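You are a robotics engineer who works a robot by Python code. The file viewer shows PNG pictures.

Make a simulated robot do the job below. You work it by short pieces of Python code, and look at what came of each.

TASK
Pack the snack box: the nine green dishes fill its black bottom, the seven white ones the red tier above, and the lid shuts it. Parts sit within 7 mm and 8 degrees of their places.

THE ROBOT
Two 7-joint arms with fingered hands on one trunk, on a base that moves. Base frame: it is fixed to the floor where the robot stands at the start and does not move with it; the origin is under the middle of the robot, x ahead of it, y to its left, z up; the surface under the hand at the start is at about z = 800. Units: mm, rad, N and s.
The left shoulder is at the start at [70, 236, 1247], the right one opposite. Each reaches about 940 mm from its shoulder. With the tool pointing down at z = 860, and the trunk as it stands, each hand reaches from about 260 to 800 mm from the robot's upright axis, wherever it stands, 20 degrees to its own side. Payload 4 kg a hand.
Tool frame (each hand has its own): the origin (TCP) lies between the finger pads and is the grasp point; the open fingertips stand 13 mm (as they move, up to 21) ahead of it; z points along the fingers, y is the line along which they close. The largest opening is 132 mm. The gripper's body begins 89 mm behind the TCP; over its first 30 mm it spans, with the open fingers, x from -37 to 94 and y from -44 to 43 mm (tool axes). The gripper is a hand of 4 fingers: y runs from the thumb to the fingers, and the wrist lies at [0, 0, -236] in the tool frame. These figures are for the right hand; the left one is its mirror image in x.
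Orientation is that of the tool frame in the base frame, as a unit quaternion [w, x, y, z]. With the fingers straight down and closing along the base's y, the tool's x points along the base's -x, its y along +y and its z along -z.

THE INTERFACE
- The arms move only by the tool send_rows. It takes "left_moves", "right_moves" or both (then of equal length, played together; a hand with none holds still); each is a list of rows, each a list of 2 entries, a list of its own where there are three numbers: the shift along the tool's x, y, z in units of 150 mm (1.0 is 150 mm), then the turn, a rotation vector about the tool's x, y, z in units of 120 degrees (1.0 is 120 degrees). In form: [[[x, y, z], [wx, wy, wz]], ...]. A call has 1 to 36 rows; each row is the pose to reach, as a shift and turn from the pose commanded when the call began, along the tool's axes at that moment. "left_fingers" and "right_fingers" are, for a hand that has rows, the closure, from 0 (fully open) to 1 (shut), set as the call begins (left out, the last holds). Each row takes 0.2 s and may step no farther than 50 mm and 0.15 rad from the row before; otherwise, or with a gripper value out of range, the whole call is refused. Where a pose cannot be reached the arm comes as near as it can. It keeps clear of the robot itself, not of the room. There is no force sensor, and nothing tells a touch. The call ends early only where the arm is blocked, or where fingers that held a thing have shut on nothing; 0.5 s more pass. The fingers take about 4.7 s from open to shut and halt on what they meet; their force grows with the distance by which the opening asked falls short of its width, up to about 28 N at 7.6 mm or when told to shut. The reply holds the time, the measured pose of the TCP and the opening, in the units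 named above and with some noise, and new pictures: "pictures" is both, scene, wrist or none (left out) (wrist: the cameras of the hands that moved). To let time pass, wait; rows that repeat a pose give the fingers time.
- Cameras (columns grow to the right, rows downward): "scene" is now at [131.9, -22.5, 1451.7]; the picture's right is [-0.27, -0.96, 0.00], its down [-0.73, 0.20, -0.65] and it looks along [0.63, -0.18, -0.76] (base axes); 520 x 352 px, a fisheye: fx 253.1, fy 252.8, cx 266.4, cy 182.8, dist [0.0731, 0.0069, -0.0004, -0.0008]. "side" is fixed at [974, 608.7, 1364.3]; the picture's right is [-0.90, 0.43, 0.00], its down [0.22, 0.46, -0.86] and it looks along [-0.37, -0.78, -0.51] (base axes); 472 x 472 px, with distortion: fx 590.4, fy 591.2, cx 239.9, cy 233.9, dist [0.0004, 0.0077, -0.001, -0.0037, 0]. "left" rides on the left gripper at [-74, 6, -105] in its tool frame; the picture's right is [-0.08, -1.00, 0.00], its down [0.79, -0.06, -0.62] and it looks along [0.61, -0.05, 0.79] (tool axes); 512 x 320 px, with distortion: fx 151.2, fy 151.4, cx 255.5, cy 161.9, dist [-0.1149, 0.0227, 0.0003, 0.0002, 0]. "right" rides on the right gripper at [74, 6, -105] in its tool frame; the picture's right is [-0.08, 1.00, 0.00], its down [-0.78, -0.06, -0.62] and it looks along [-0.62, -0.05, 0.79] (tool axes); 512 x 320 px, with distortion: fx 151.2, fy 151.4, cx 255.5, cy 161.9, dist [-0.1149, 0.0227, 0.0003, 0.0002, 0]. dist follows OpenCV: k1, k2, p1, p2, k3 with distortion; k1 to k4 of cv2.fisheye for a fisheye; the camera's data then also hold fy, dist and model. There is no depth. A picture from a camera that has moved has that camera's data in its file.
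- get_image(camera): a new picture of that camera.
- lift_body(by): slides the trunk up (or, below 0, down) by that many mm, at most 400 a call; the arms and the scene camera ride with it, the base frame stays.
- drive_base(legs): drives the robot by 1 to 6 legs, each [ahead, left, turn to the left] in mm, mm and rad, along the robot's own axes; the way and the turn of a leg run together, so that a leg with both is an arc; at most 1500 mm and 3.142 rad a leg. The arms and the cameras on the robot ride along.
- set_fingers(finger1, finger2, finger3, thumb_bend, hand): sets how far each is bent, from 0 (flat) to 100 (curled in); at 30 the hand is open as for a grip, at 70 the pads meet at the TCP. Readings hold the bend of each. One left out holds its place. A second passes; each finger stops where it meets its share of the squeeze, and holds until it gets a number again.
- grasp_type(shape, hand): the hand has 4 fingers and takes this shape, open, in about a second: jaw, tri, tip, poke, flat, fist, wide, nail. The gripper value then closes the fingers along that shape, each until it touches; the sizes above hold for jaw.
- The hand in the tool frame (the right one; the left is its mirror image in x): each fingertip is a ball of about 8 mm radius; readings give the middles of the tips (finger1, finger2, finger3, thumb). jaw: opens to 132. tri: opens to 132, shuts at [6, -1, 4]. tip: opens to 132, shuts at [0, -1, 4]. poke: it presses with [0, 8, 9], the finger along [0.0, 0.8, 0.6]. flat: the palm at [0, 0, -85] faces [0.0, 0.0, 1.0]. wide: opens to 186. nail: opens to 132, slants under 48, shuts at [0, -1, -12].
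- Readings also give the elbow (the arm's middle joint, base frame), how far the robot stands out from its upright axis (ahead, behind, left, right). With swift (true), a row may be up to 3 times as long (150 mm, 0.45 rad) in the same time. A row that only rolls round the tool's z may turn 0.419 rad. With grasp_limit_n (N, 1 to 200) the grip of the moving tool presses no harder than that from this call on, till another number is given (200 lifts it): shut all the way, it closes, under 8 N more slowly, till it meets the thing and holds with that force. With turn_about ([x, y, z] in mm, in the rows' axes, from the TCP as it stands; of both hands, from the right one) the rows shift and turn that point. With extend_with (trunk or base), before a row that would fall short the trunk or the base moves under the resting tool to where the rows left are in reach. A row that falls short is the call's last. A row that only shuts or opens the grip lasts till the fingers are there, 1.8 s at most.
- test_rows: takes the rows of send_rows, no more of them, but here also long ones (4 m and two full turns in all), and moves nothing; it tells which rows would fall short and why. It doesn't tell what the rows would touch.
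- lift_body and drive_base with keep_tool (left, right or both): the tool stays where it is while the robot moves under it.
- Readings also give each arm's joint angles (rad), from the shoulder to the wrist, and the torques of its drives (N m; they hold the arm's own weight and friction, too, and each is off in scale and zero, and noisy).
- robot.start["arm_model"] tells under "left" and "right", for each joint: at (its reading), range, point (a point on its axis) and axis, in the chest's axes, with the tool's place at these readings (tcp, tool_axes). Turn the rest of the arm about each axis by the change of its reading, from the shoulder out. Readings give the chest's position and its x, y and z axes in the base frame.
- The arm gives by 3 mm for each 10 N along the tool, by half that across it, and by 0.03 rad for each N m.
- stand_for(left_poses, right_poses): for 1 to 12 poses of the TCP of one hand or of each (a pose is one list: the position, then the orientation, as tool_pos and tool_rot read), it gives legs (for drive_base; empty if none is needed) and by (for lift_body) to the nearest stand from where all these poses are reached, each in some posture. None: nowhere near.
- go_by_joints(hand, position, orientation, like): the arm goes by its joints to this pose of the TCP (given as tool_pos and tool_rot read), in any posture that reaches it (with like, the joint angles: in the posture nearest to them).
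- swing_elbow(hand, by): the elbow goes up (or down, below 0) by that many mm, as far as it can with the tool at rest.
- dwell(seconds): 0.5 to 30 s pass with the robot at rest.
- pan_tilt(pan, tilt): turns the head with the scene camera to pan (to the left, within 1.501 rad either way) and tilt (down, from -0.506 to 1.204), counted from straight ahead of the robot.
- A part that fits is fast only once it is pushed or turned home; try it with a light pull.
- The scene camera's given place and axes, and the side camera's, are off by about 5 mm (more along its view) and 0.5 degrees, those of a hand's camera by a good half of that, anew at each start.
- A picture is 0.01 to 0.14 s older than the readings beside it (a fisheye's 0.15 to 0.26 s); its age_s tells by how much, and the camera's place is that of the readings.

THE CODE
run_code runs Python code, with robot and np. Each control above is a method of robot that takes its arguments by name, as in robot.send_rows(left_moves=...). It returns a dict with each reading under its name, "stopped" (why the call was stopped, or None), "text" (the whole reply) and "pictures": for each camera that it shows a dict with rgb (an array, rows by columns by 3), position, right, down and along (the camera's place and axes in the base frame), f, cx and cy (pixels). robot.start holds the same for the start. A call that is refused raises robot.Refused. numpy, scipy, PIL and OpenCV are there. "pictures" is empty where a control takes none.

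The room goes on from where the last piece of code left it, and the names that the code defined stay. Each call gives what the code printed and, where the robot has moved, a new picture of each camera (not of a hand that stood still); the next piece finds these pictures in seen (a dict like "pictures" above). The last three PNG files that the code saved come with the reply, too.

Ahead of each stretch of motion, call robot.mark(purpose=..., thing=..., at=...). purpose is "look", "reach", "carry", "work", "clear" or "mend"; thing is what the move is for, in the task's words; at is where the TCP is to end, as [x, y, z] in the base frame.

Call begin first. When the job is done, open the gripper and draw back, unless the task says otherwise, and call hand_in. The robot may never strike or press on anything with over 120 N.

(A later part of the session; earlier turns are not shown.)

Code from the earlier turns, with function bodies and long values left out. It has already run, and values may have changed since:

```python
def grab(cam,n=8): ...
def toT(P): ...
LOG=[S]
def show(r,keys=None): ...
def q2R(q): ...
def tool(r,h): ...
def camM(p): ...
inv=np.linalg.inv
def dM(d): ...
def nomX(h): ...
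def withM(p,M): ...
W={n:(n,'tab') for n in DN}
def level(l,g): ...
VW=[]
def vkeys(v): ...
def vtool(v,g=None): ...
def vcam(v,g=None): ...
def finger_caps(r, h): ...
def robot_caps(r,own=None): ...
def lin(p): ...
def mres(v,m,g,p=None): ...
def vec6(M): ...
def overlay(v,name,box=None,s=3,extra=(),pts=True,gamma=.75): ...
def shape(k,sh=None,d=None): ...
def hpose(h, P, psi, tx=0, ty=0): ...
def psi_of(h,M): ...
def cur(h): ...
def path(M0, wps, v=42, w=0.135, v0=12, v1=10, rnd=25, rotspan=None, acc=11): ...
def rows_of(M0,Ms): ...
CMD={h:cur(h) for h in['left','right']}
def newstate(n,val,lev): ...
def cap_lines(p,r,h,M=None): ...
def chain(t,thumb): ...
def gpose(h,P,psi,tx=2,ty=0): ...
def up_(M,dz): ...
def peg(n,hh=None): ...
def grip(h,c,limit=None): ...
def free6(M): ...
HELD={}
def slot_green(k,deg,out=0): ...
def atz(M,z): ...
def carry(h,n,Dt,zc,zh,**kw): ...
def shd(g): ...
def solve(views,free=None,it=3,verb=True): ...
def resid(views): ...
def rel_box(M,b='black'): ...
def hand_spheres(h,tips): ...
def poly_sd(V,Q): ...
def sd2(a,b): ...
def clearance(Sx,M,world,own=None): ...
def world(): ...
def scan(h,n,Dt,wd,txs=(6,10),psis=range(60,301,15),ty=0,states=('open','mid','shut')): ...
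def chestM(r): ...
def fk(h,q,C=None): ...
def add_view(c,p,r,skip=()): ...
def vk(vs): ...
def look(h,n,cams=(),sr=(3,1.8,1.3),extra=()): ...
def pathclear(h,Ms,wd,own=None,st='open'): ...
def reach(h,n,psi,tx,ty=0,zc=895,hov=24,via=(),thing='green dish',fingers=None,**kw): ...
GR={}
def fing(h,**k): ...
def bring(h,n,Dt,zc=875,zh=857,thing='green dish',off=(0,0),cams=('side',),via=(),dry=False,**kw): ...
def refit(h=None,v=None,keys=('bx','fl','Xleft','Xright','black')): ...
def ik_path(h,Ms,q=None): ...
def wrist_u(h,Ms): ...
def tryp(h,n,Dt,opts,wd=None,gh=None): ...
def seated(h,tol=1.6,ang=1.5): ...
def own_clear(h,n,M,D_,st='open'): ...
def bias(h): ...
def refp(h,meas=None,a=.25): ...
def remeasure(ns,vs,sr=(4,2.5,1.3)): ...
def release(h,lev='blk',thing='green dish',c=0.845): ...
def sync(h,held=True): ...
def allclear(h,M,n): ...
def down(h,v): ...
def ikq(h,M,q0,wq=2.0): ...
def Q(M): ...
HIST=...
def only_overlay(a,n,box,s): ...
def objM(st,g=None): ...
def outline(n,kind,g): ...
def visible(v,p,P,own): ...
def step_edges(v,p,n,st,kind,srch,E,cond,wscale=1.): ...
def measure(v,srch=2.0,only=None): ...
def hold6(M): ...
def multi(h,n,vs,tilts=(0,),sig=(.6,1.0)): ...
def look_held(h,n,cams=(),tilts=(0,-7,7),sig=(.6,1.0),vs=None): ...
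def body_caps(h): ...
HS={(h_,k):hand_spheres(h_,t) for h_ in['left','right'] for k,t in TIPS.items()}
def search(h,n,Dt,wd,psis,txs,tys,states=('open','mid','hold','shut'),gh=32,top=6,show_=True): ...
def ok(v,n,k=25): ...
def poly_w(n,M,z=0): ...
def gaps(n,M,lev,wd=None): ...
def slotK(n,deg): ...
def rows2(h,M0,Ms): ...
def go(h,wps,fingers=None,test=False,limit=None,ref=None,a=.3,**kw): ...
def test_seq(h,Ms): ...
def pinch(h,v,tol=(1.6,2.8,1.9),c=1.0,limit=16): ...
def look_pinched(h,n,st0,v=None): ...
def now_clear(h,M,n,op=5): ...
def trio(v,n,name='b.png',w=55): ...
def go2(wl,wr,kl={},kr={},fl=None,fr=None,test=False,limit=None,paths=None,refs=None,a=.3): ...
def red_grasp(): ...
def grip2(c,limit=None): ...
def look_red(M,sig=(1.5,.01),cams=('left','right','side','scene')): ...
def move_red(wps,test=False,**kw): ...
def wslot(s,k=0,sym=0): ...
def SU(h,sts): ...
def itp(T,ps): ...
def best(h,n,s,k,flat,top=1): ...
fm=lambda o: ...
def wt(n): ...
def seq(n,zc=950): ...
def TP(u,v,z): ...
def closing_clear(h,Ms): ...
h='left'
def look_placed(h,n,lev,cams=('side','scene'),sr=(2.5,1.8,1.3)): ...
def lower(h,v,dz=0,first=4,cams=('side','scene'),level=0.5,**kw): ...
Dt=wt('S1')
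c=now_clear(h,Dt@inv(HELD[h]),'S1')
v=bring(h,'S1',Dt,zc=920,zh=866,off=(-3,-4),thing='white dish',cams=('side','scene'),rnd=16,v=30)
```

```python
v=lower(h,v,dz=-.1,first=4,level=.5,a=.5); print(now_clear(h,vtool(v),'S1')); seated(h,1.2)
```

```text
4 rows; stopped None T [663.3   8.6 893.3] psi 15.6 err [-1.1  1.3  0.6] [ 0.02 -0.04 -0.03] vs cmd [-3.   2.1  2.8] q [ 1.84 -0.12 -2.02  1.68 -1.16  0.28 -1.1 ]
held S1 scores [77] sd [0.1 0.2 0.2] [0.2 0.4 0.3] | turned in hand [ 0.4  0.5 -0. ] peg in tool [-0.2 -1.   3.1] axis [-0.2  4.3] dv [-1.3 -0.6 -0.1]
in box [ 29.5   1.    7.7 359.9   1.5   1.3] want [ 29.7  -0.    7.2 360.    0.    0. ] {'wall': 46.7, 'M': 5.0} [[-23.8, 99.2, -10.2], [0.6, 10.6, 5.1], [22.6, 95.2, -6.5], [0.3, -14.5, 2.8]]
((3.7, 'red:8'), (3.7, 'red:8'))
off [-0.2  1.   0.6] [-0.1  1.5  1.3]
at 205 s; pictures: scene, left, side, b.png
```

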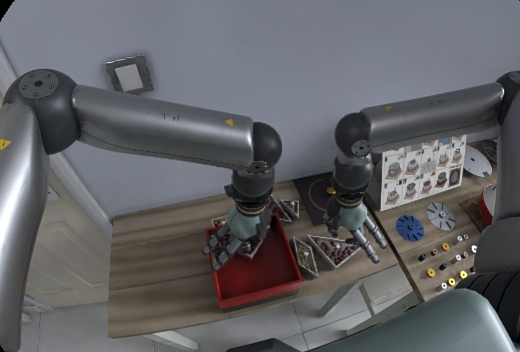

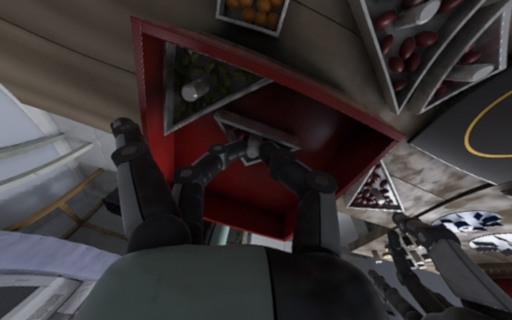

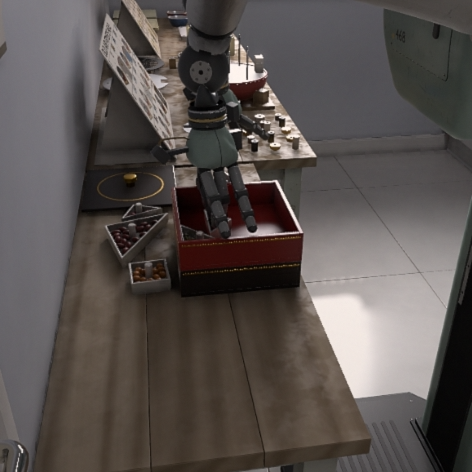

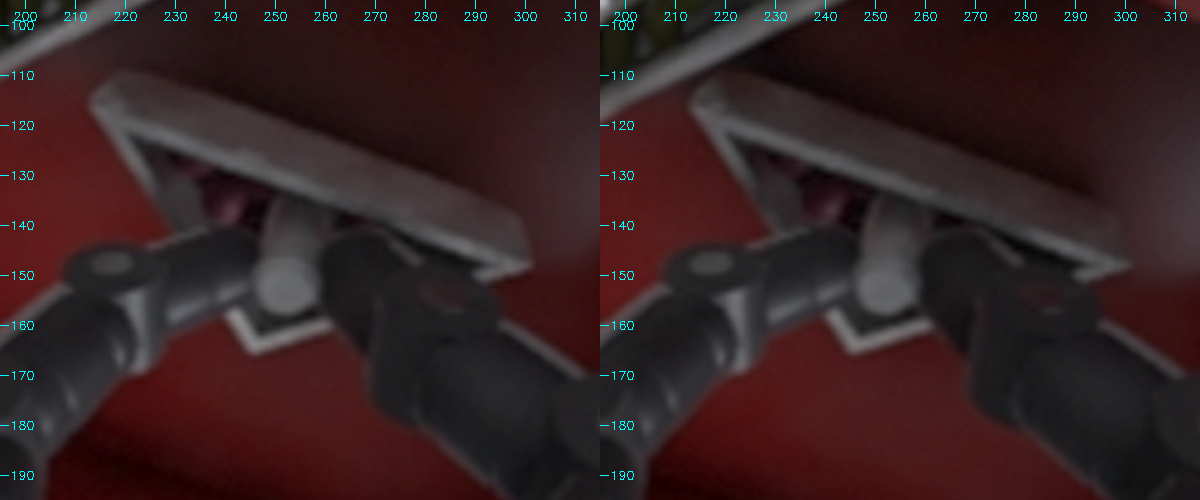

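```python
v=release(h,lev='red',thing='white dish',c=.85)
overlay(v,'a.png',(120,20,400,240),4)
remeasure(['M'],[v])
GH=31.5
o=search('left','Q',wt('Q'),world(),range(-40,50,3),(4,6,8,11),(0,4,8),states=('open','flat'),gh=GH,top=5)
o=search('left','Q',wt('Q'),world(),range(-40,50,3),(4,6,8,11),(0,4,8),states=('open','hold','shut'),gh=GH,top=8)
```

```text
grip None 206.1 20.0 [[-23.3, 99.1, -9.7], [-0.4, 15.3, 4.1], [23.8, 95.6, -5.7], [0.5, -17.8, 2.4]] [663.2   8.2 893. ]
placed S1 [30.1 -0.4  7.2  0.4  0.   0. ] [0.117 0.181 0.004] pts [63, 16, 3] {'wall': 46.3, 'M': 5.7}
  M [ 62.   59.3 225.1] moved [ 0.9 -0.8] [0.16 0.18 0.  ]
left Q rot 41
   (7.3, -34, 7, 11, 4, (9.7, 'red:9'), (7.5, 'red:4'), 5.3)
   (7.3, -37, 4, 11, 8, (9.8, 'red:9'), (7.3, 'red:4'), 5.7)
   (7.3, -40, 1, 11, 8, (7.3, 'red:9'), (7.4, 'red:4'), 6.3)
   (7.2, -34, 7, 11, 8, (12.4, 'red:9'), (7.4, 'red:4'), 5.2)
   (7.2, -37, 4, 11, 4, (7.2, 'red:9'), (7.4, 'red:4'), 5.9)
left Q rot 41
   (7.3, -34, 7, 11, 4, (9.7, 'red:9'), (7.5, 'red:4'), 5.3)
   (7.3, -37, 4, 11, 8, (9.8, 'red:9'), (7.3, 'red:4'), 5.7)
   (7.3, -40, 1, 11, 8, (7.3, 'red:9'), (7.4, 'red:4'), 6.3)
   (7.2, -34, 7, 11, 8, (12.4, 'red:9'), (7.4, 'red:4'), 5.2)
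   (7.2, -37, 4, 11, 4, (7.2, 'red:9'), (7.4, 'red:4'), 5.9)
   (7.0, -31, 10, 11, 0, (9.4, 'red:9'), (7.8, 'red:4'), 5.0)
   (6.9, -34, 7, 11, 0, (6.9, 'red:9'), (7.6, 'red:4'), 5.5)
   (6.8, -31, 10, 11, 4, (12.2, 'red:9'), (7.7, 'red:4'), 4.8)
at 206 s; pictures: scene, left, side, a.png
```

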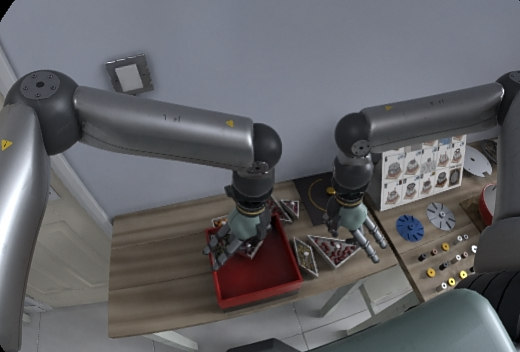

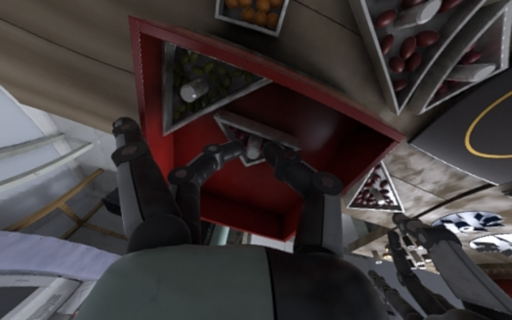

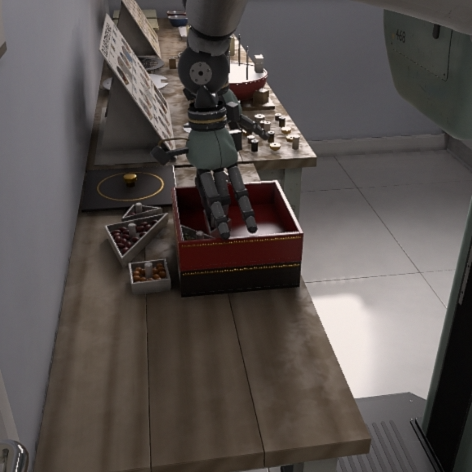

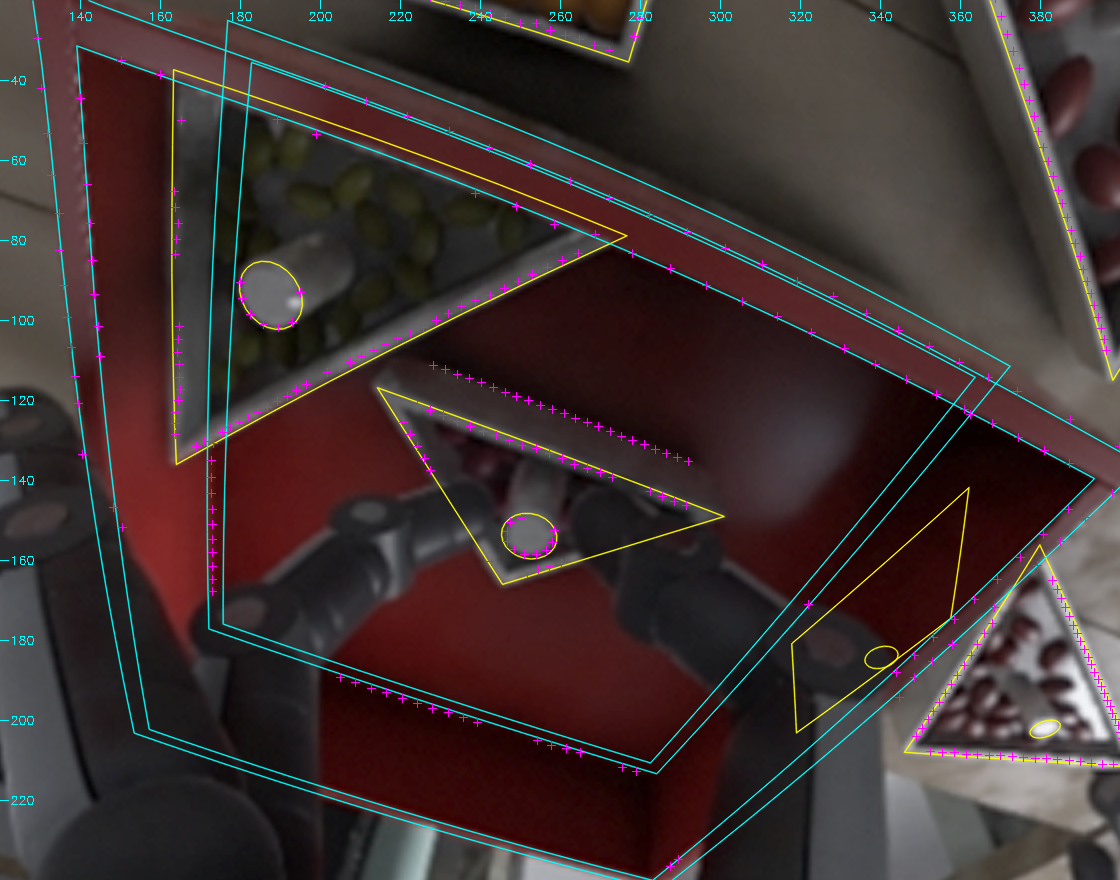

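```python
Mg=gpose(h,peg('Q'),-28,10,0); print(allclear(h,Mg,'Q'),allclear(h,wt('Q')@inv(objM(W['Q']))@Mg,'Q'),wrist_u(h,path(cur(h),[atz(Mg,930),Mg],v=15,w=.06)))
v=reach(h,'Q',-28,10,0,zc=928,hov=22,thing='white dish',rnd=18,fingers=.84); ok(v,'Q')
print(LOG[-1][h+'_fingertips'])
overlay(v,'a.png',(120,40,400,260),4)
```

```text
[(12.2, 'red:9'), (14.0, 'red:9'), (14.0, 'red:9')] [(7.6, 'red:4'), (11.3, 'red:4'), (10.0, 'red:2')] (array([ 760.,   18., 1068.]), array([ 1.82, -0.2 , -2.34,  1.4 , -0.96,  0.29, -2.03]))
path (3.9, 'S1:11') every row is in reach
12 rows; stopped None T [779.3  52.9 855.9] psi 331.9 err [-0.9 -1.6 -1.7] [ 0.03 -0.08 -0.1 ] vs cmd [-3.4 -0.5 -0.1] q [ 1.79 -0.13 -2.2   1.41 -1.11  0.23 -2.1 ]
look Q pts 58 moved [-0.3 -0.6] -0.2 peg in tool [ 0.7 -3.6 24.6] dv [-0.23   1.362 -0.145  0.001 -0.    -0.001]
[[-22.8, 97.7, -8.1], [0.2, 18.4, 4.6], [23.1, 102.6, -12.2], [0.9, -20.0, 2.3]]
at 209 s; pictures: scene, left, side, a.png
```

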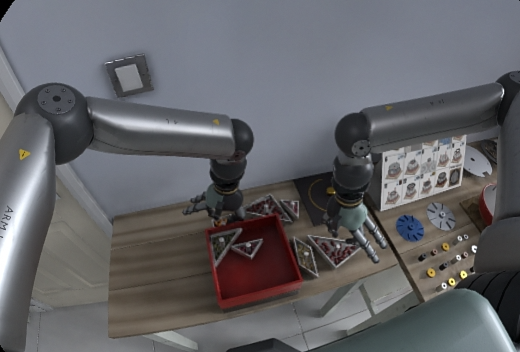

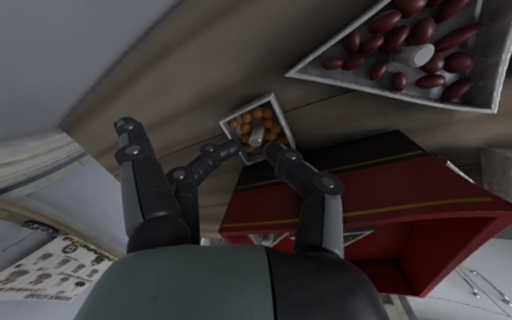

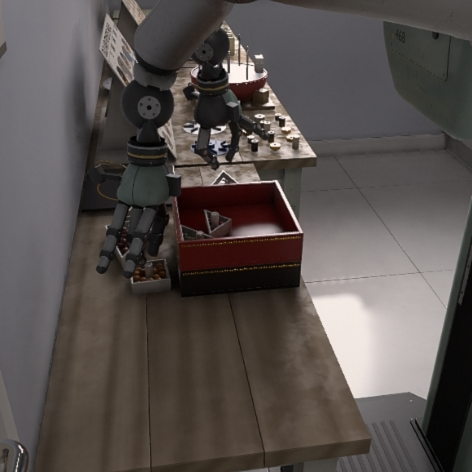

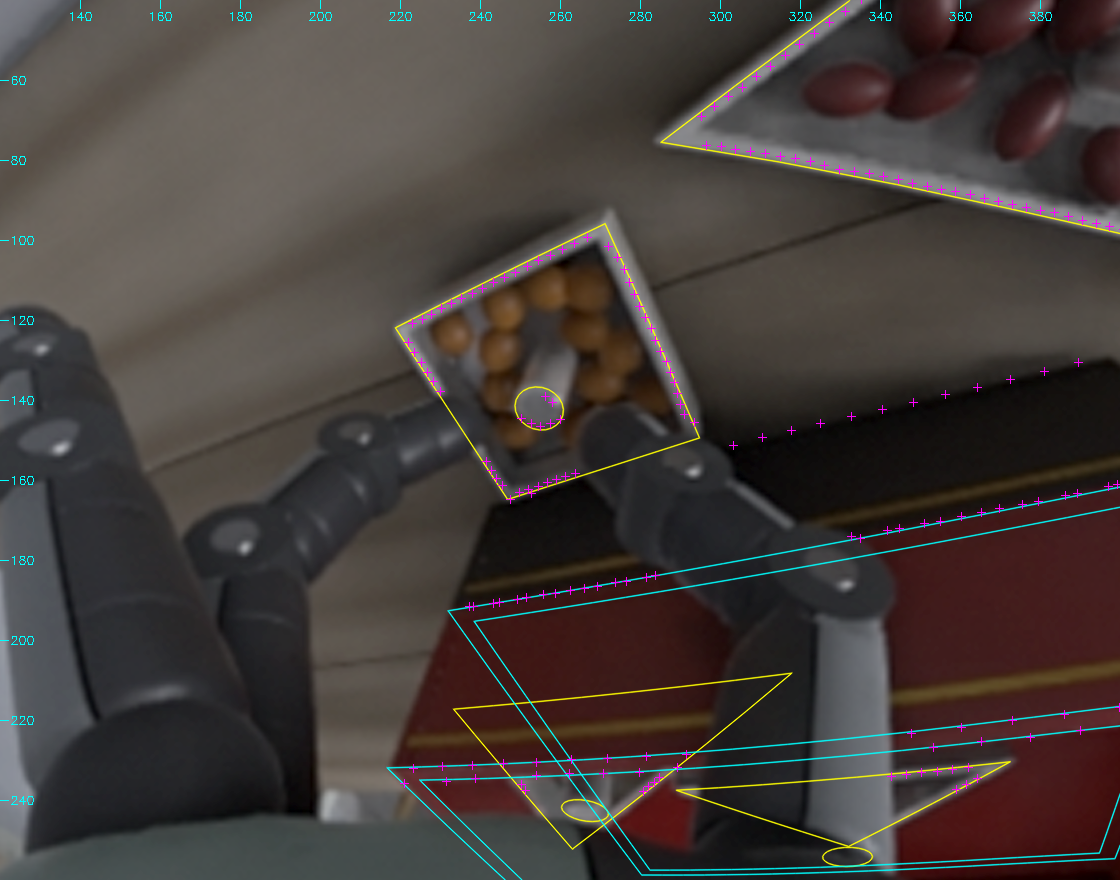

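```python
def offb(Dt,dx,dy): return tuple((Dt[:3,:3].T@objM(W['red'])[:3,:3]@[dx,dy,0])[:2])
v=down(h,v); ok(v,'Q'); v=pinch(h,v); v0_=v
Dt=wt('Q'); c=[now_clear(h,Dt@inv(HELD[h]),'Q')[1]]+allclear(h,Dt@inv(HELD[h]),'Q'); print(c); assert min(c)[0]>2
v=bring(h,'Q',Dt,zc=920,zh=866,off=offb(Dt,-8,-3),thing='white dish',cams=('side','scene'),rnd=16,v=30)
print(gaps('Q',objM(W['Q']),'red'),LOG[-1][h+'_fingertips'])
overlay(v,'a.png',(120,40,400,260),4)
```

```text
clear [(12.1, 'red:9'), (13.9, 'red:9'), (13.9, 'red:9')] own rim (np.float64(4.6), 11)
4 rows; stopped None T [780.6  54.1 835. ] psi 331.9 err [ 0.9 -0.2 -0.3] [ 0.03 -0.08 -0.1 ] vs cmd [-1.2  0.2  1.1] q [ 1.75 -0.14 -2.22  1.39 -1.09  0.2  -2.11]
look Q pts 53 moved [ 0.1 -0.2] -0.1 peg in tool [-0.2 -0.1  3.8] dv [ 1.035 -0.229 -0.238  0.002  0.     0.   ]
grip None 211.8 8.0 [[-22.4, 90.6, -3.0], [0.6, 10.5, 4.9], [22.6, 92.3, -4.0], [-0.5, -13.4, 2.8]] [780.5  54.1 835.1]
pinched Q slid [-1.4 -1.2] 2.8 peg in tool [-0.1 -2.   3.6] fit 43 0.43 [38, 23, 36]
[(5.8, 'red:4'), (5.3, 'red:4'), (9.0, 'red:4'), (9.0, 'red:4')]
path (14.6, 'red:9') (5.7, 'red:0') every row is in reach at place (5.3, 'red:4')
14 rows; stopped None T [626.2  50.5 899.9] psi 9.8 err [-0.2 -0.3 -1.5] [-0.05  0.19  0.07] vs cmd [-1.9  0.1  0.3] q [ 1.89 -0.08 -2.02  1.89 -1.18  0.25 -1.07]
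held Q scores [87, 91, 91, 90] sd [0.1 0.1 0.2] [0.3 0.4 0.3] | turned in hand [-0.9 -0.7  1.2] peg in tool [-0.1 -1.1  2.2] axis [0.3 8.9] dv [ 0.8  1.2 -0.2]
in box [ -9.1  43.6  16.4 136.2   0.8  -0.3] want [  0.   45.    7.2 135.    0.    0. ]
{'wall': 4.1, 'S1': 8.7} [[-22.4, 81.1, 3.0], [0.6, 10.5, 4.9], [22.7, 76.9, 4.0], [-0.5, -13.4, 2.8]]
at 215 s; pictures: scene, left, side, a.png
```

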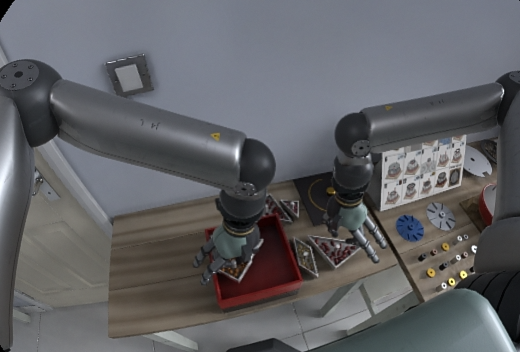

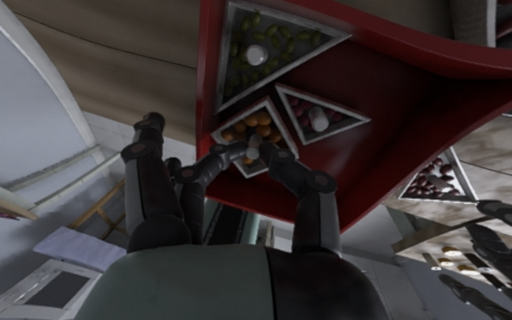

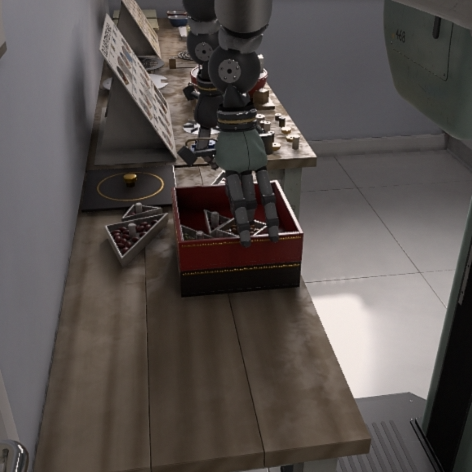

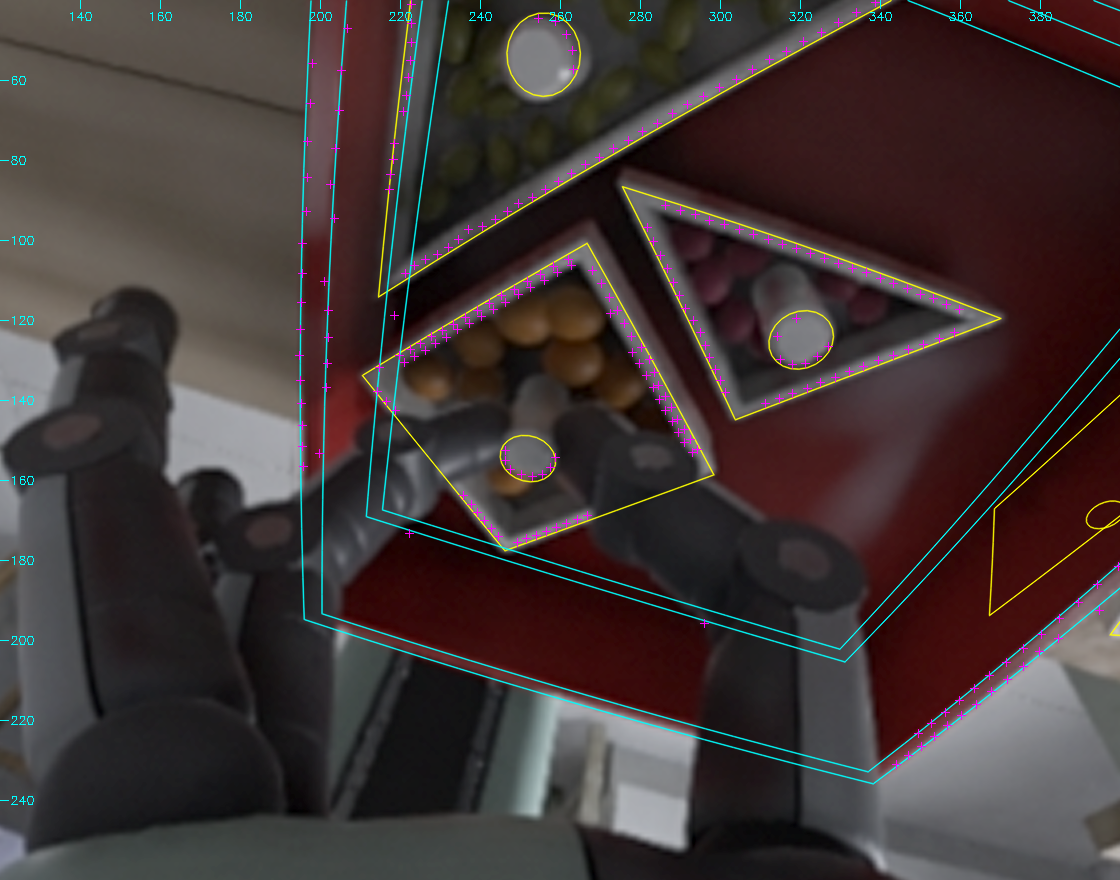

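```python
vs=[a for a in (VW if isinstance(VW,list) else VW.values())][-3:]
remeasure(['M','S1'],vs); print(gaps('Q',Dt,'red'))
v=lower(h,v,dz=.4,first=3,level=.6,a=.5); print(now_clear(h,vtool(v),'Q')); overlay(v,'a.png',(160,20,400,220),4); seated(h,1.3)
```

```text
M [ 61.5  59.5 224.9] moved [-0.4  0.3] [0.13 0.18 0.  ]
  S1 [30.  -0.4  0.2] moved [-0.1  0. ] [0.09 0.15 0.  ]
{'wall': 2.7, 'M': 3.6, 'S1': 3.5}
4 rows; stopped None T [634.3  53.4 893.8] psi 8.7 err [-0.   0.2  2.4] [0.36 0.23 0.12] vs cmd [-2.4  0.9  3.6] q [ 1.88 -0.07 -2.04  1.86 -1.17  0.24 -1.12]
held Q scores [78] sd [0.1 0.1 0.2] [0.2 0.4 0.3] | turned in hand [-0.1 -0.1  0.4] peg in tool [ 0.2 -1.   2.6] axis [0.3 8.7] dv [0.4 0.3 1.5]
in box [ -0.9  45.9   8.2 135.6   0.6  -0. ] want [  0.   45.    7.2 135.    0.    0. ] {'wall': 1.7, 'M': 3.2, 'S1': 4.6} [[-22.4, 81.1, 3.0], [0.6, 10.5, 4.9], [22.7, 76.9, 4.0], [-0.1, -13.0, 2.9]]
((10.3, 'red:4'), (5.3, 'red:4'))
off [ 1.3 -0.   1. ] [ 0.6 -0.4 -0.4]
at 216 s; pictures: scene, left, side, b.png, a.png
```

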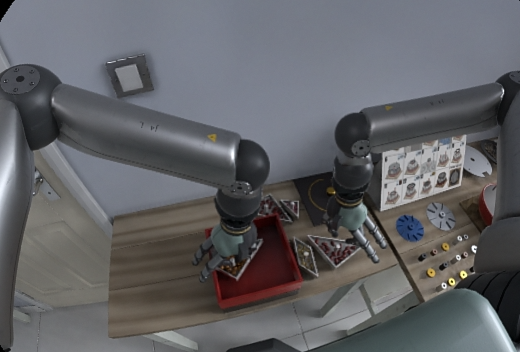

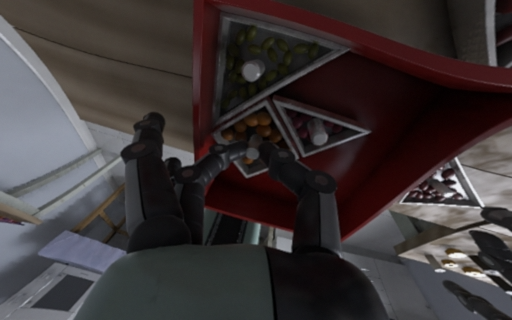

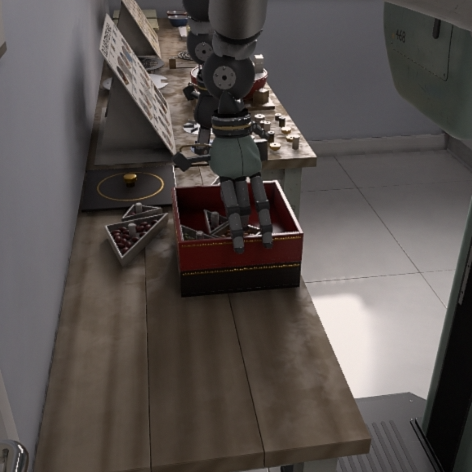

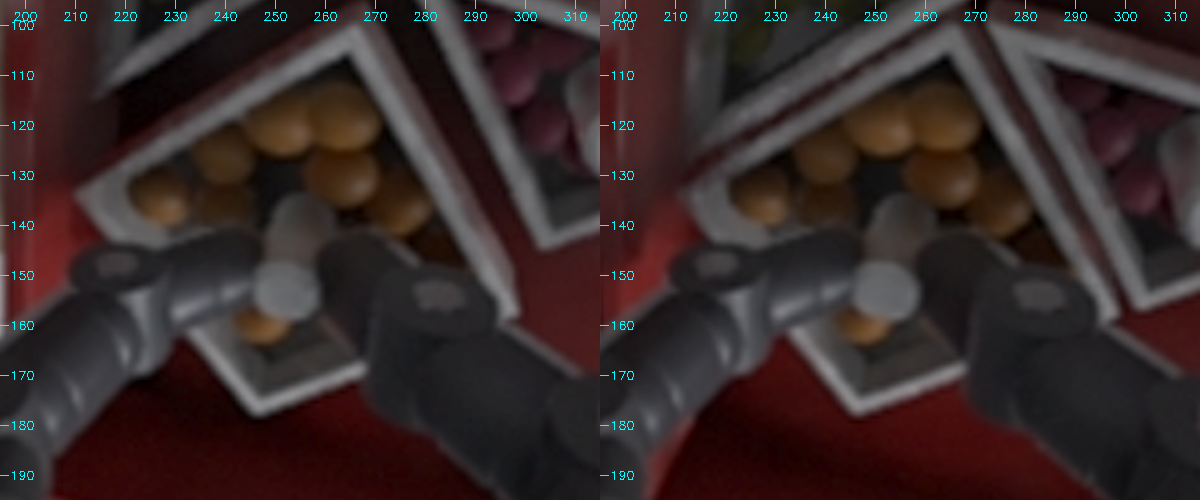

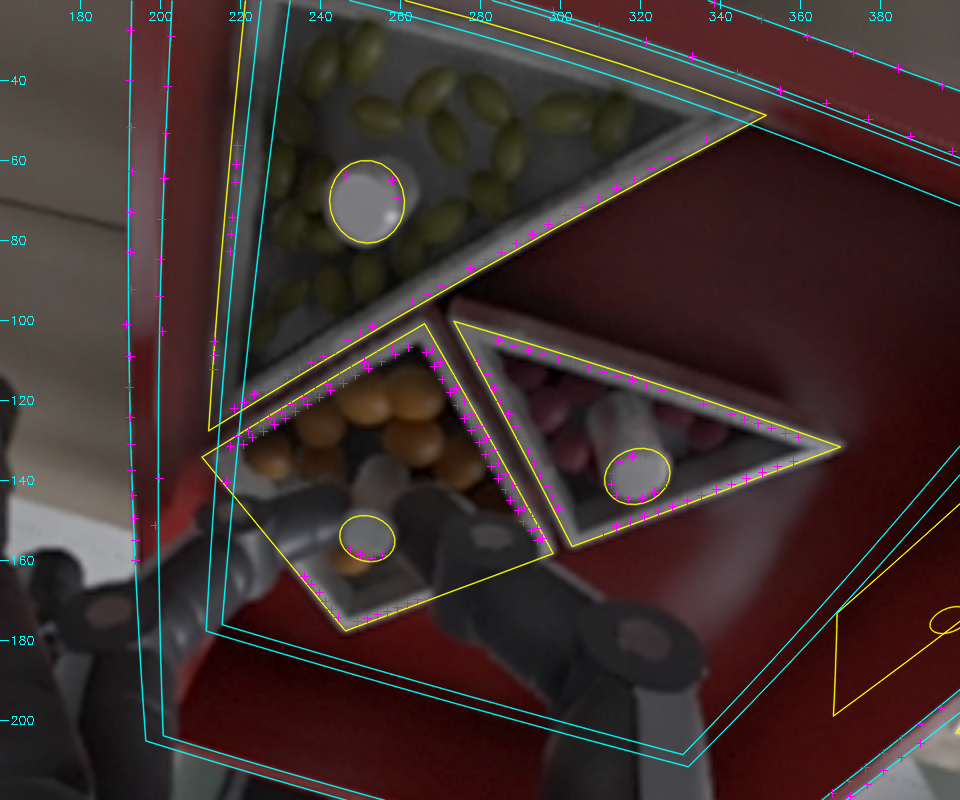

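```python
v=release(h,lev='red',thing='white dish',c=.845)
overlay(v,'a.png',(160,20,400,220),4)
for i in range(len(HIST)-1):
    if HIST[i][0]=='left' and HIST[i+1][0]=='right': print(i,toT(HIST[i][2][:3,3]).round(),psi_of('left',HIST[i][2]).round())
print(toT(cur('right')[:3,3]),(cur('right')[:3,3]-CMD['right'][:3,3]).round(1))
GH=31.5
o=search('right','B2',wt('B2'),world(),range(280,340,3),(4,6,8,10,12),(-6,-3,0,3),states=('open','hold','shut'),gh=GH,top=5)
o=search('right','B2',wt('B2'),world(),range(280,340,3),(4,6,8,10),(-6,-3,0,3),states=('open','flat'),gh=GH,top=5)
```

```text
grip None 217.6 21.2 [[-23.0, 99.6, -9.5], [0.5, 18.3, 4.7], [24.3, 100.9, -11.5], [0.0, -20.5, 3.6]] [636.   52.9 891.4]
placed Q [ -0.5  45.5   7.2 135.6   0.    0. ] [0.13  0.125 0.006] pts [59, 15, 13] {'wall': 2.2, 'M': 3.3, 'S1': 4.2}
25 [784. 399. 933.] 180.0
47 [812. 408. 883.] 180.0
49 [814. 407. 838.] 180.0
51 [809. 404. 870.] 180.0
53 [636. 100. 896.] 180.0
55 [637. 101. 887.] 180.0
57 [641. 126. 944.] 160.0
59 [638. 159. 860.] 78.0
[ 622.178 -228.79   889.7  ] [ 0.4  1.6 -0.5]
right B2 rot -64
   (6.2, 304, 240, 12, -6, (19.3, 'table:11'), (6.2, 'red:10'), 9.4)
   (6.0, 307, 243, 12, -6, (19.3, 'table:11'), (6.0, 'red:2'), 10.3)
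   (5.7, 310, 246, 12, -6, (19.3, 'table:11'), (5.7, 'red:2'), 11.1)
   (5.5, 325, 261, 12, -6, (19.3, 'table:11'), (5.5, 'red:2'), 15.7)
   (5.4, 313, 249, 12, -6, (19.3, 'table:11'), (5.4, 'red:2'), 12.0)
right B2 rot -64
   (9.4, 313, 249, 10, -6, (19.9, 'table:11'), (9.4, 'red:2'), 12.2)
   (9.4, 310, 246, 10, -6, (19.9, 'table:11'), (9.4, 'red:2'), 11.3)
   (8.6, 307, 243, 10, -6, (19.9, 'table:11'), (8.6, 'red:10'), 10.4)
   (8.3, 316, 252, 10, -6, (19.9, 'table:11'), (8.3, 'red:8'), 13.1)
   (8.2, 316, 252, 10, -3, (19.9, 'table:11'), (8.2, 'red:2'), 13.0)
at 218 s; pictures: scene, left, side, a.png
```

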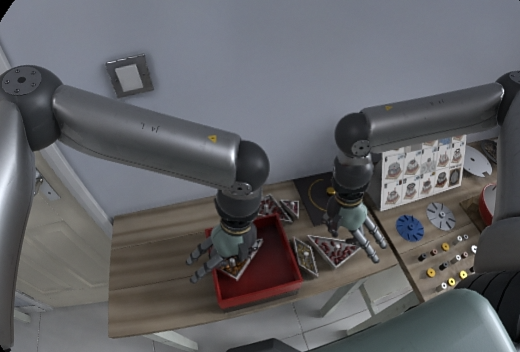

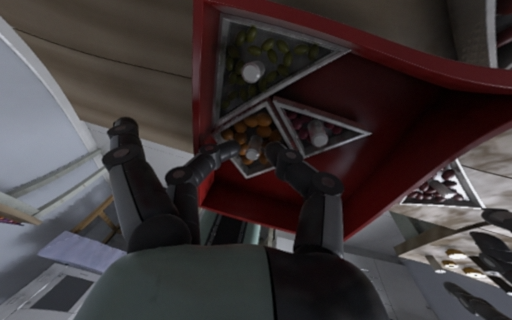

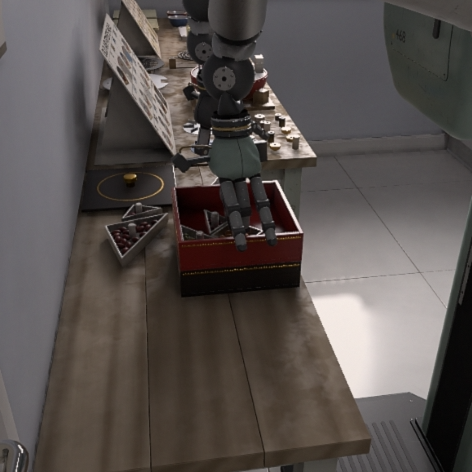

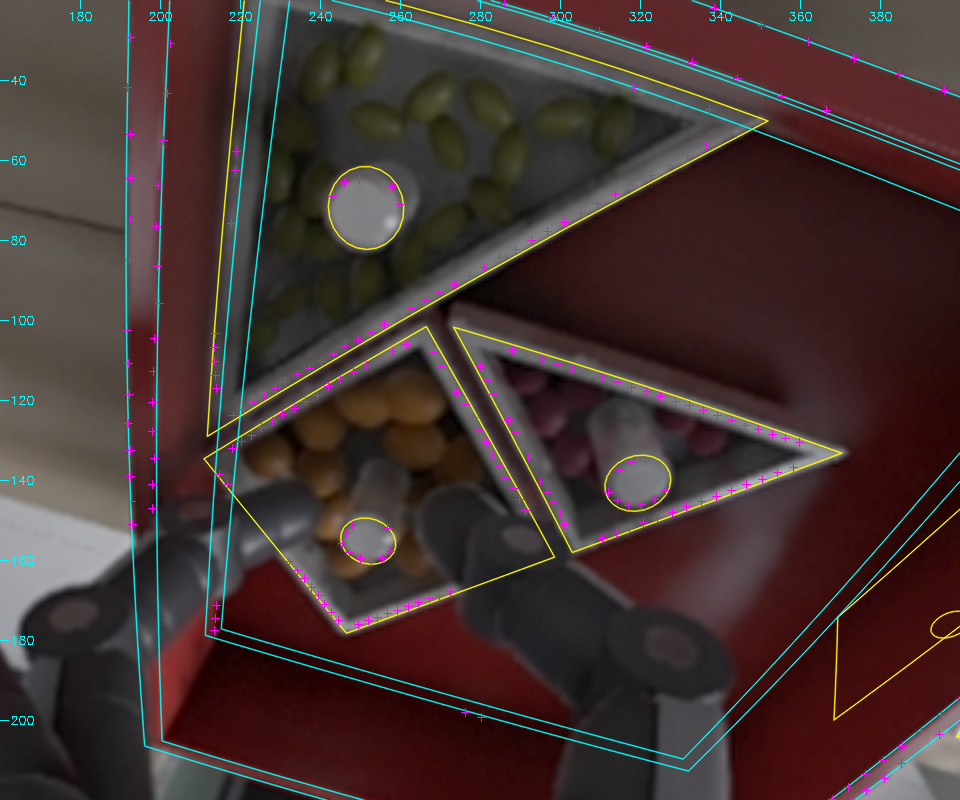

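```python
for P_ in [(585,390,940),(575,420,930),(600,380,935)]:
    Mp=hpose('left',TP(*P_),40,4,0); wl=[atz(cur('left'),935),Mp]
    Ms=path(cur('left'),wl); print(P_,robot.test_rows(left_moves=rows_of(cur('left'),Ms))['text'].split('\n')[0],wrist_u('left',Ms)[1],toT(fk('left',ik_path('left',Ms)[-1])[1][3]).round())
print(toT(np.array(LOG[-1]['left_elbow'])).round() if 'left_elbow' in LOG[-1] else [k for k in LOG[-1]])
```

```text
(585, 390, 940) every row is in reach [ 2.19  1.13 -2.32  2.43 -1.34  0.06 -1.24] [ 466.  609. 1335.]
(575, 420, 930) every row is in reach [ 2.23  1.25 -2.37  2.42 -1.38  0.02 -1.36] [ 433.  627. 1315.]
(600, 380, 935) every row is in reach [ 2.16  1.07 -2.31  2.38 -1.3   0.06 -1.23] [ 485.  597. 1341.]
[ 651.  254. 1346.]
at 218 s; pictures: scene, side
```

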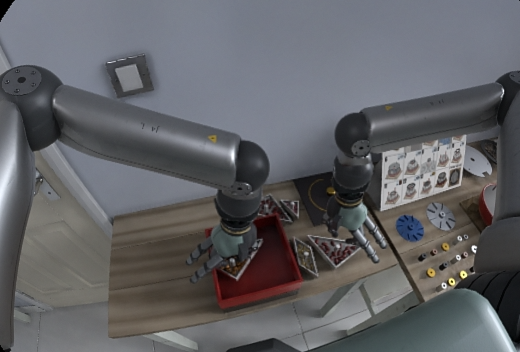

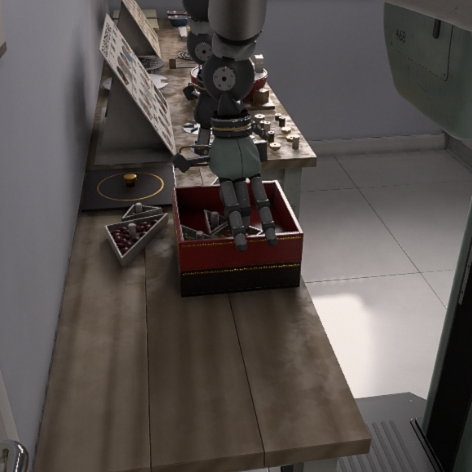

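```python
h='right'; GR[h]=('B2',308,11.5,-6); Mg=gpose(h,peg('B2'),*GR[h][1:]); print(allclear(h,wt('B2')@inv(objM(W['B2']))@Mg,'B2'))
Mp=hpose('left',TP(590,385,940),30,4,0); wl=[atz(cur('left'),935),Mp]; kl=dict(v=40,v0=10,v1=10,rnd=20)
print(pathclear('left',path(cur('left'),wl,**{**kl,'v':6,'w':.02})[1:],world()))
robot.mark(purpose='reach',thing='white dish',at=Mg[:3,3].round().tolist())
go2(wl,[up_(Mg,22)],kl,dict(v=10,v0=6,v1=6))
v=look(h,'B2'); ok(v,'B2'); print(LOG[-1][h+'_fingertips'])
overlay(v,'a.png',(120,20,400,240),4)
vs=[add_view(c,grab(c,4),LOG[-1]) for c in('side','scene')]; remeasure(['red','M','S1','Q'],vs+[v],sr=(2,1.3))
```

```text
[(8.6, 'red:10'), (5.2, 'red:2'), (6.3, 'red:2')]
(4.0, 'Q:11')
13 every row is in reach
left stopped None T [592.  386.9 938.9] err [ 2.5  1.2 -1.1] 21.0 [ 2.2   1.1  -2.33  2.43 -1.32  0.06 -1.39]
right stopped None T [ 621.8 -230.   857.7] err [-0.9 -0.1  0.2] 21.6 [ 1.87  0.79 -2.28  2.19 -1.26 -0.07 -0.92]
look B2 pts 108 moved [ 0.4 -0.6] 0.1 peg in tool [-0.5 -4.5 26.1] dv [-0.685 -0.934 -0.372  0.     0.     0.001]
[[22.5, 102.6, -13.2], [0.1, 17.9, 4.7], [-23.0, 103.2, -12.9], [-0.3, -20.8, 2.9]]
  red [-1.   0.   0.5] moved [-0.7 -0.1] [0.19 0.35 0.  ]
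  M [ 62.7  58.8 224.7] moved [ 0.1 -0.6] [0.45 0.52 0.01]
  S1 [ 31.1  -2.4 359.8] moved [-0.1 -2.1] [0.2  0.34 0.01]
  Q [ -0.6  44.5 135.1] moved [-1.3 -0.9] [0.29 0.26 0.01]
at 221 s; pictures: scene, right, left, side, a.png
```

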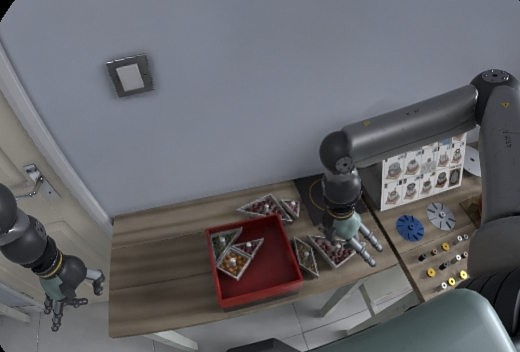

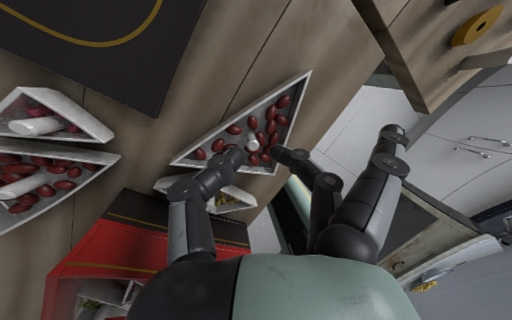

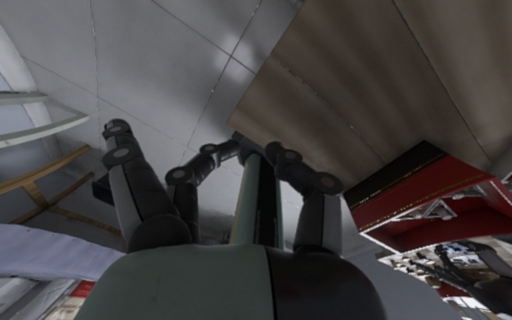

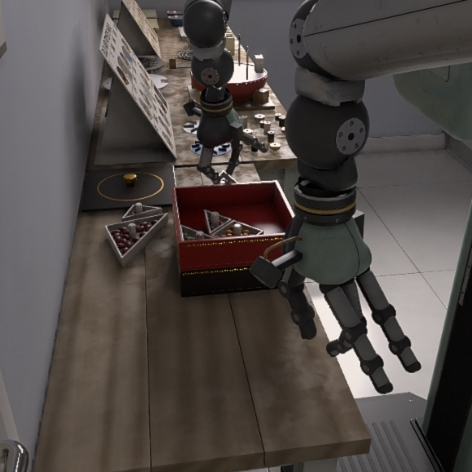

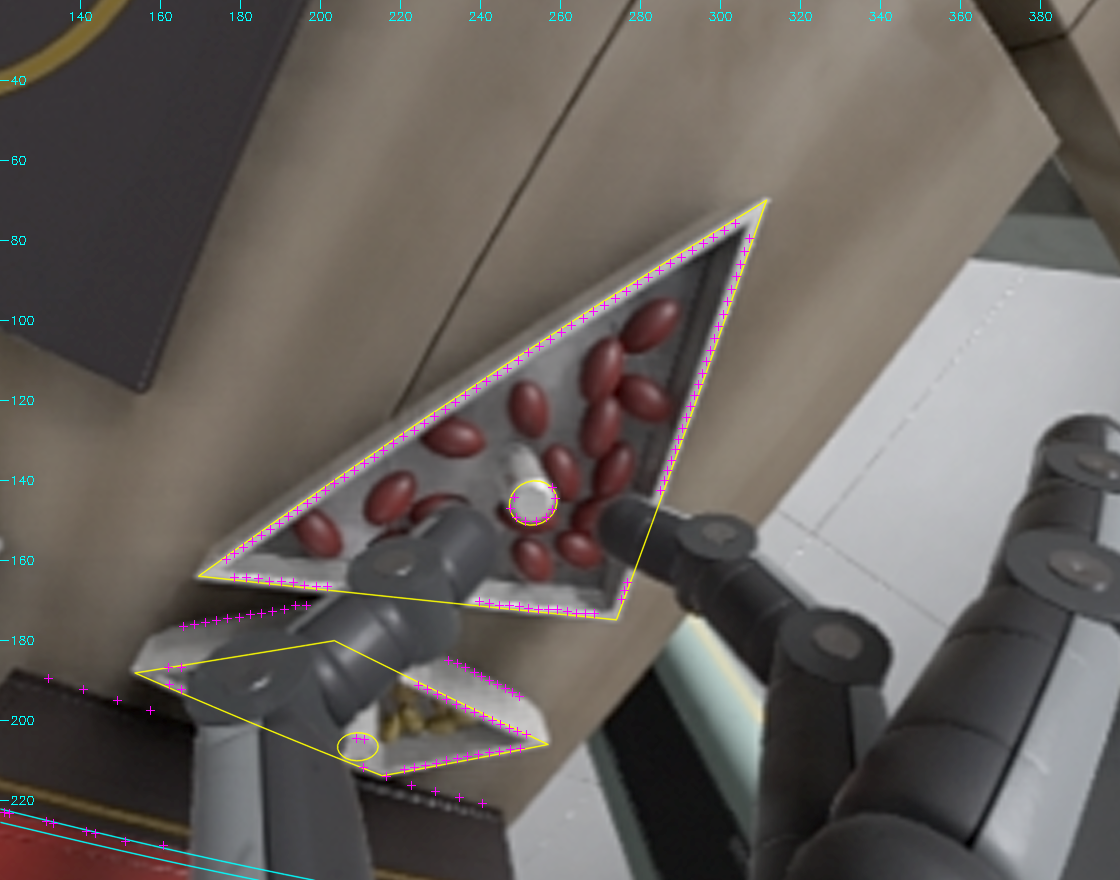

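```python
VL=lambda: (VW if isinstance(VW,list) else list(VW.values()))
lv=[a for a in VL() if a['c']=='left'][-1]
for n in ['red','M','S1','Q']: W[n]=lv['W'][n]; v['W'][n]=W[n]
print({n:rel_box(objM(W[n]))[[0,1,3]] for n in['M','S1','Q']},rel_box(objM(W['red']),'black'))
measure(v,1.3); solve([v],free=vk([v]),verb=False)
GH=31
v=down(h,v); ok(v,'B2'); v=pinch(h,v)
Dt=wt('B2'); c=[now_clear(h,Dt@inv(HELD[h]),'B2')[1]]+allclear(h,Dt@inv(HELD[h]),'B2'); print(c,gaps('B2',Dt,'red'))
bring(h,'B2',Dt,zc=922,zh=906,off=offb(Dt,0,3),dry=True,rnd=16,v=28)
overlay(v,'a.png',(120,20,400,240),4)
```

```text
{'M': array([ 61.5,  59.5, 224.9]), 'S1': array([30. , -0.4,  0.2]), 'Q': array([ -0.5,  45.5, 135.6])} [-0.3  0.3 50.1  0.1  0.   0. ]
clear [(18.9, 'table:11'), (20.6, 'table:11'), (20.6, 'table:11')] own rim (np.float64(10.4), 11)
4 rows; stopped None T [ 623.  -228.7  835.5] psi 308.1 err [0.1 1.4 0.8] [-0.02  0.19  0.04] vs cmd [0.4 1.9 1. ] q [ 1.82  0.76 -2.31  2.15 -1.22 -0.11 -0.94]
look B2 pts 129 moved [-0.7 -0. ] -0.2 peg in tool [0.6 1.  4.9] dv [ 0.578  0.399  0.186 -0.     0.001  0.002]
grip None 224.7 7.7 [[23.3, 87.8, 0.0], [-0.6, 10.2, 5.3], [-22.9, 86.2, 1.3], [-0.8, -12.7, 3.4]] [ 622.6 -229.   835.1]
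pinched B2 slid [ 0.5 -0.2] 1.2 peg in tool [0.8 0.3 4.3] fit 107 0.42 [101, 40, 87]
[(5.7, 'red:2'), (8.3, 'red:10'), (5.1, 'red:2'), (6.7, 'red:2')] {'wall': 2.0, 'Q': 5.0, 'S1': 3.0}
path (25.3, 'table:11') (7.4, 'red:0') every row is in reach at place (8.3, 'red:10')
at 225 s; pictures: scene, right, side, a.png
```

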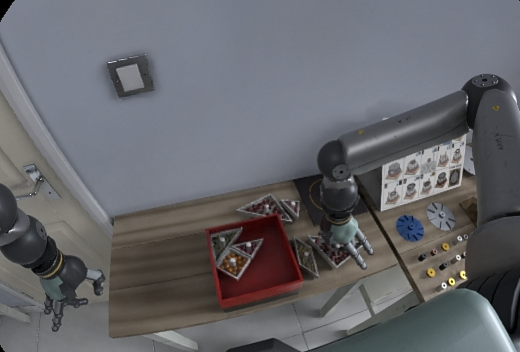

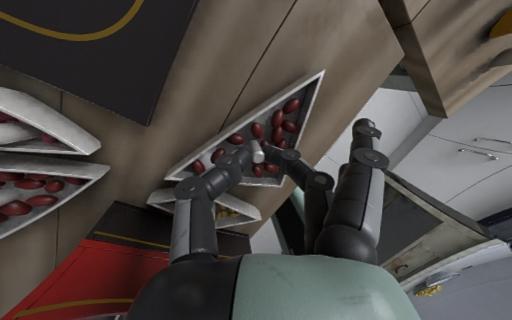

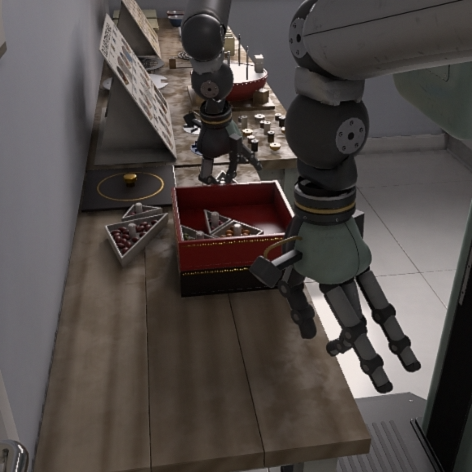

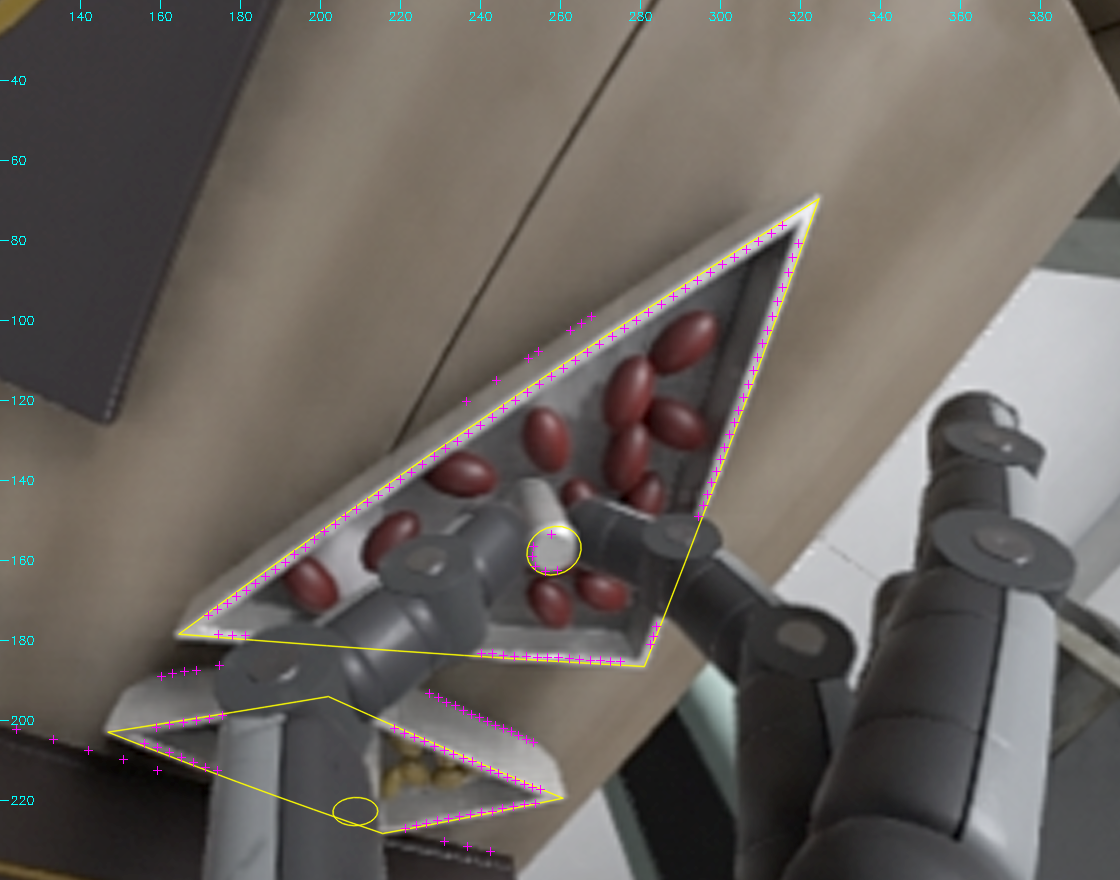

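```python
v=bring(h,'B2',Dt,zc=924,zh=908,off=offb(Dt,0,2),thing='white dish',cams=('side','scene'),rnd=16,v=28)
print(gaps('B2',objM(W['B2']),'red'),LOG[-1][h+'_fingertips'])
overlay(v,'a.png',(120,20,400,250),4); trio(v,'B2',w=90)
```

```text
path (25.3, 'table:11') (9.0, 'red:0') every row is in reach at place (8.3, 'red:10')
16 rows; stopped None T [637.2 -51.5 943.7] psi 243.4 err [ 0.  -2.   0.7] [ 0.19 -0.02  0.04] vs cmd [ 0.2 -1.4  1.1] q [ 1.91  0.5  -2.    2.07 -1.22  0.36  0.41]
held B2 scores [178, 178, 149, 105] sd [0.2 0.1 0.1] [0.1 0.3 0.2] | turned in hand [-1.3  0.4  0.8] peg in tool [ 1.2 -0.2  2.9] axis [ 5.7 10.2] dv [-1.8 -0.2  0.2]
in box [  1.5 -58.4  59.4 271.    0.5   1.2] want [  0.  -59.7   7.2 270.   -0.   -0. ]
{'wall': 1.7, 'Q': 3.7, 'S1': 0.8} [[22.4, 80.9, 3.3], [-0.6, 10.2, 5.3], [-22.6, 77.9, 4.5], [-0.8, -12.7, 3.4]]
at 228 s; pictures: scene, right, side, a.png, b.png
```

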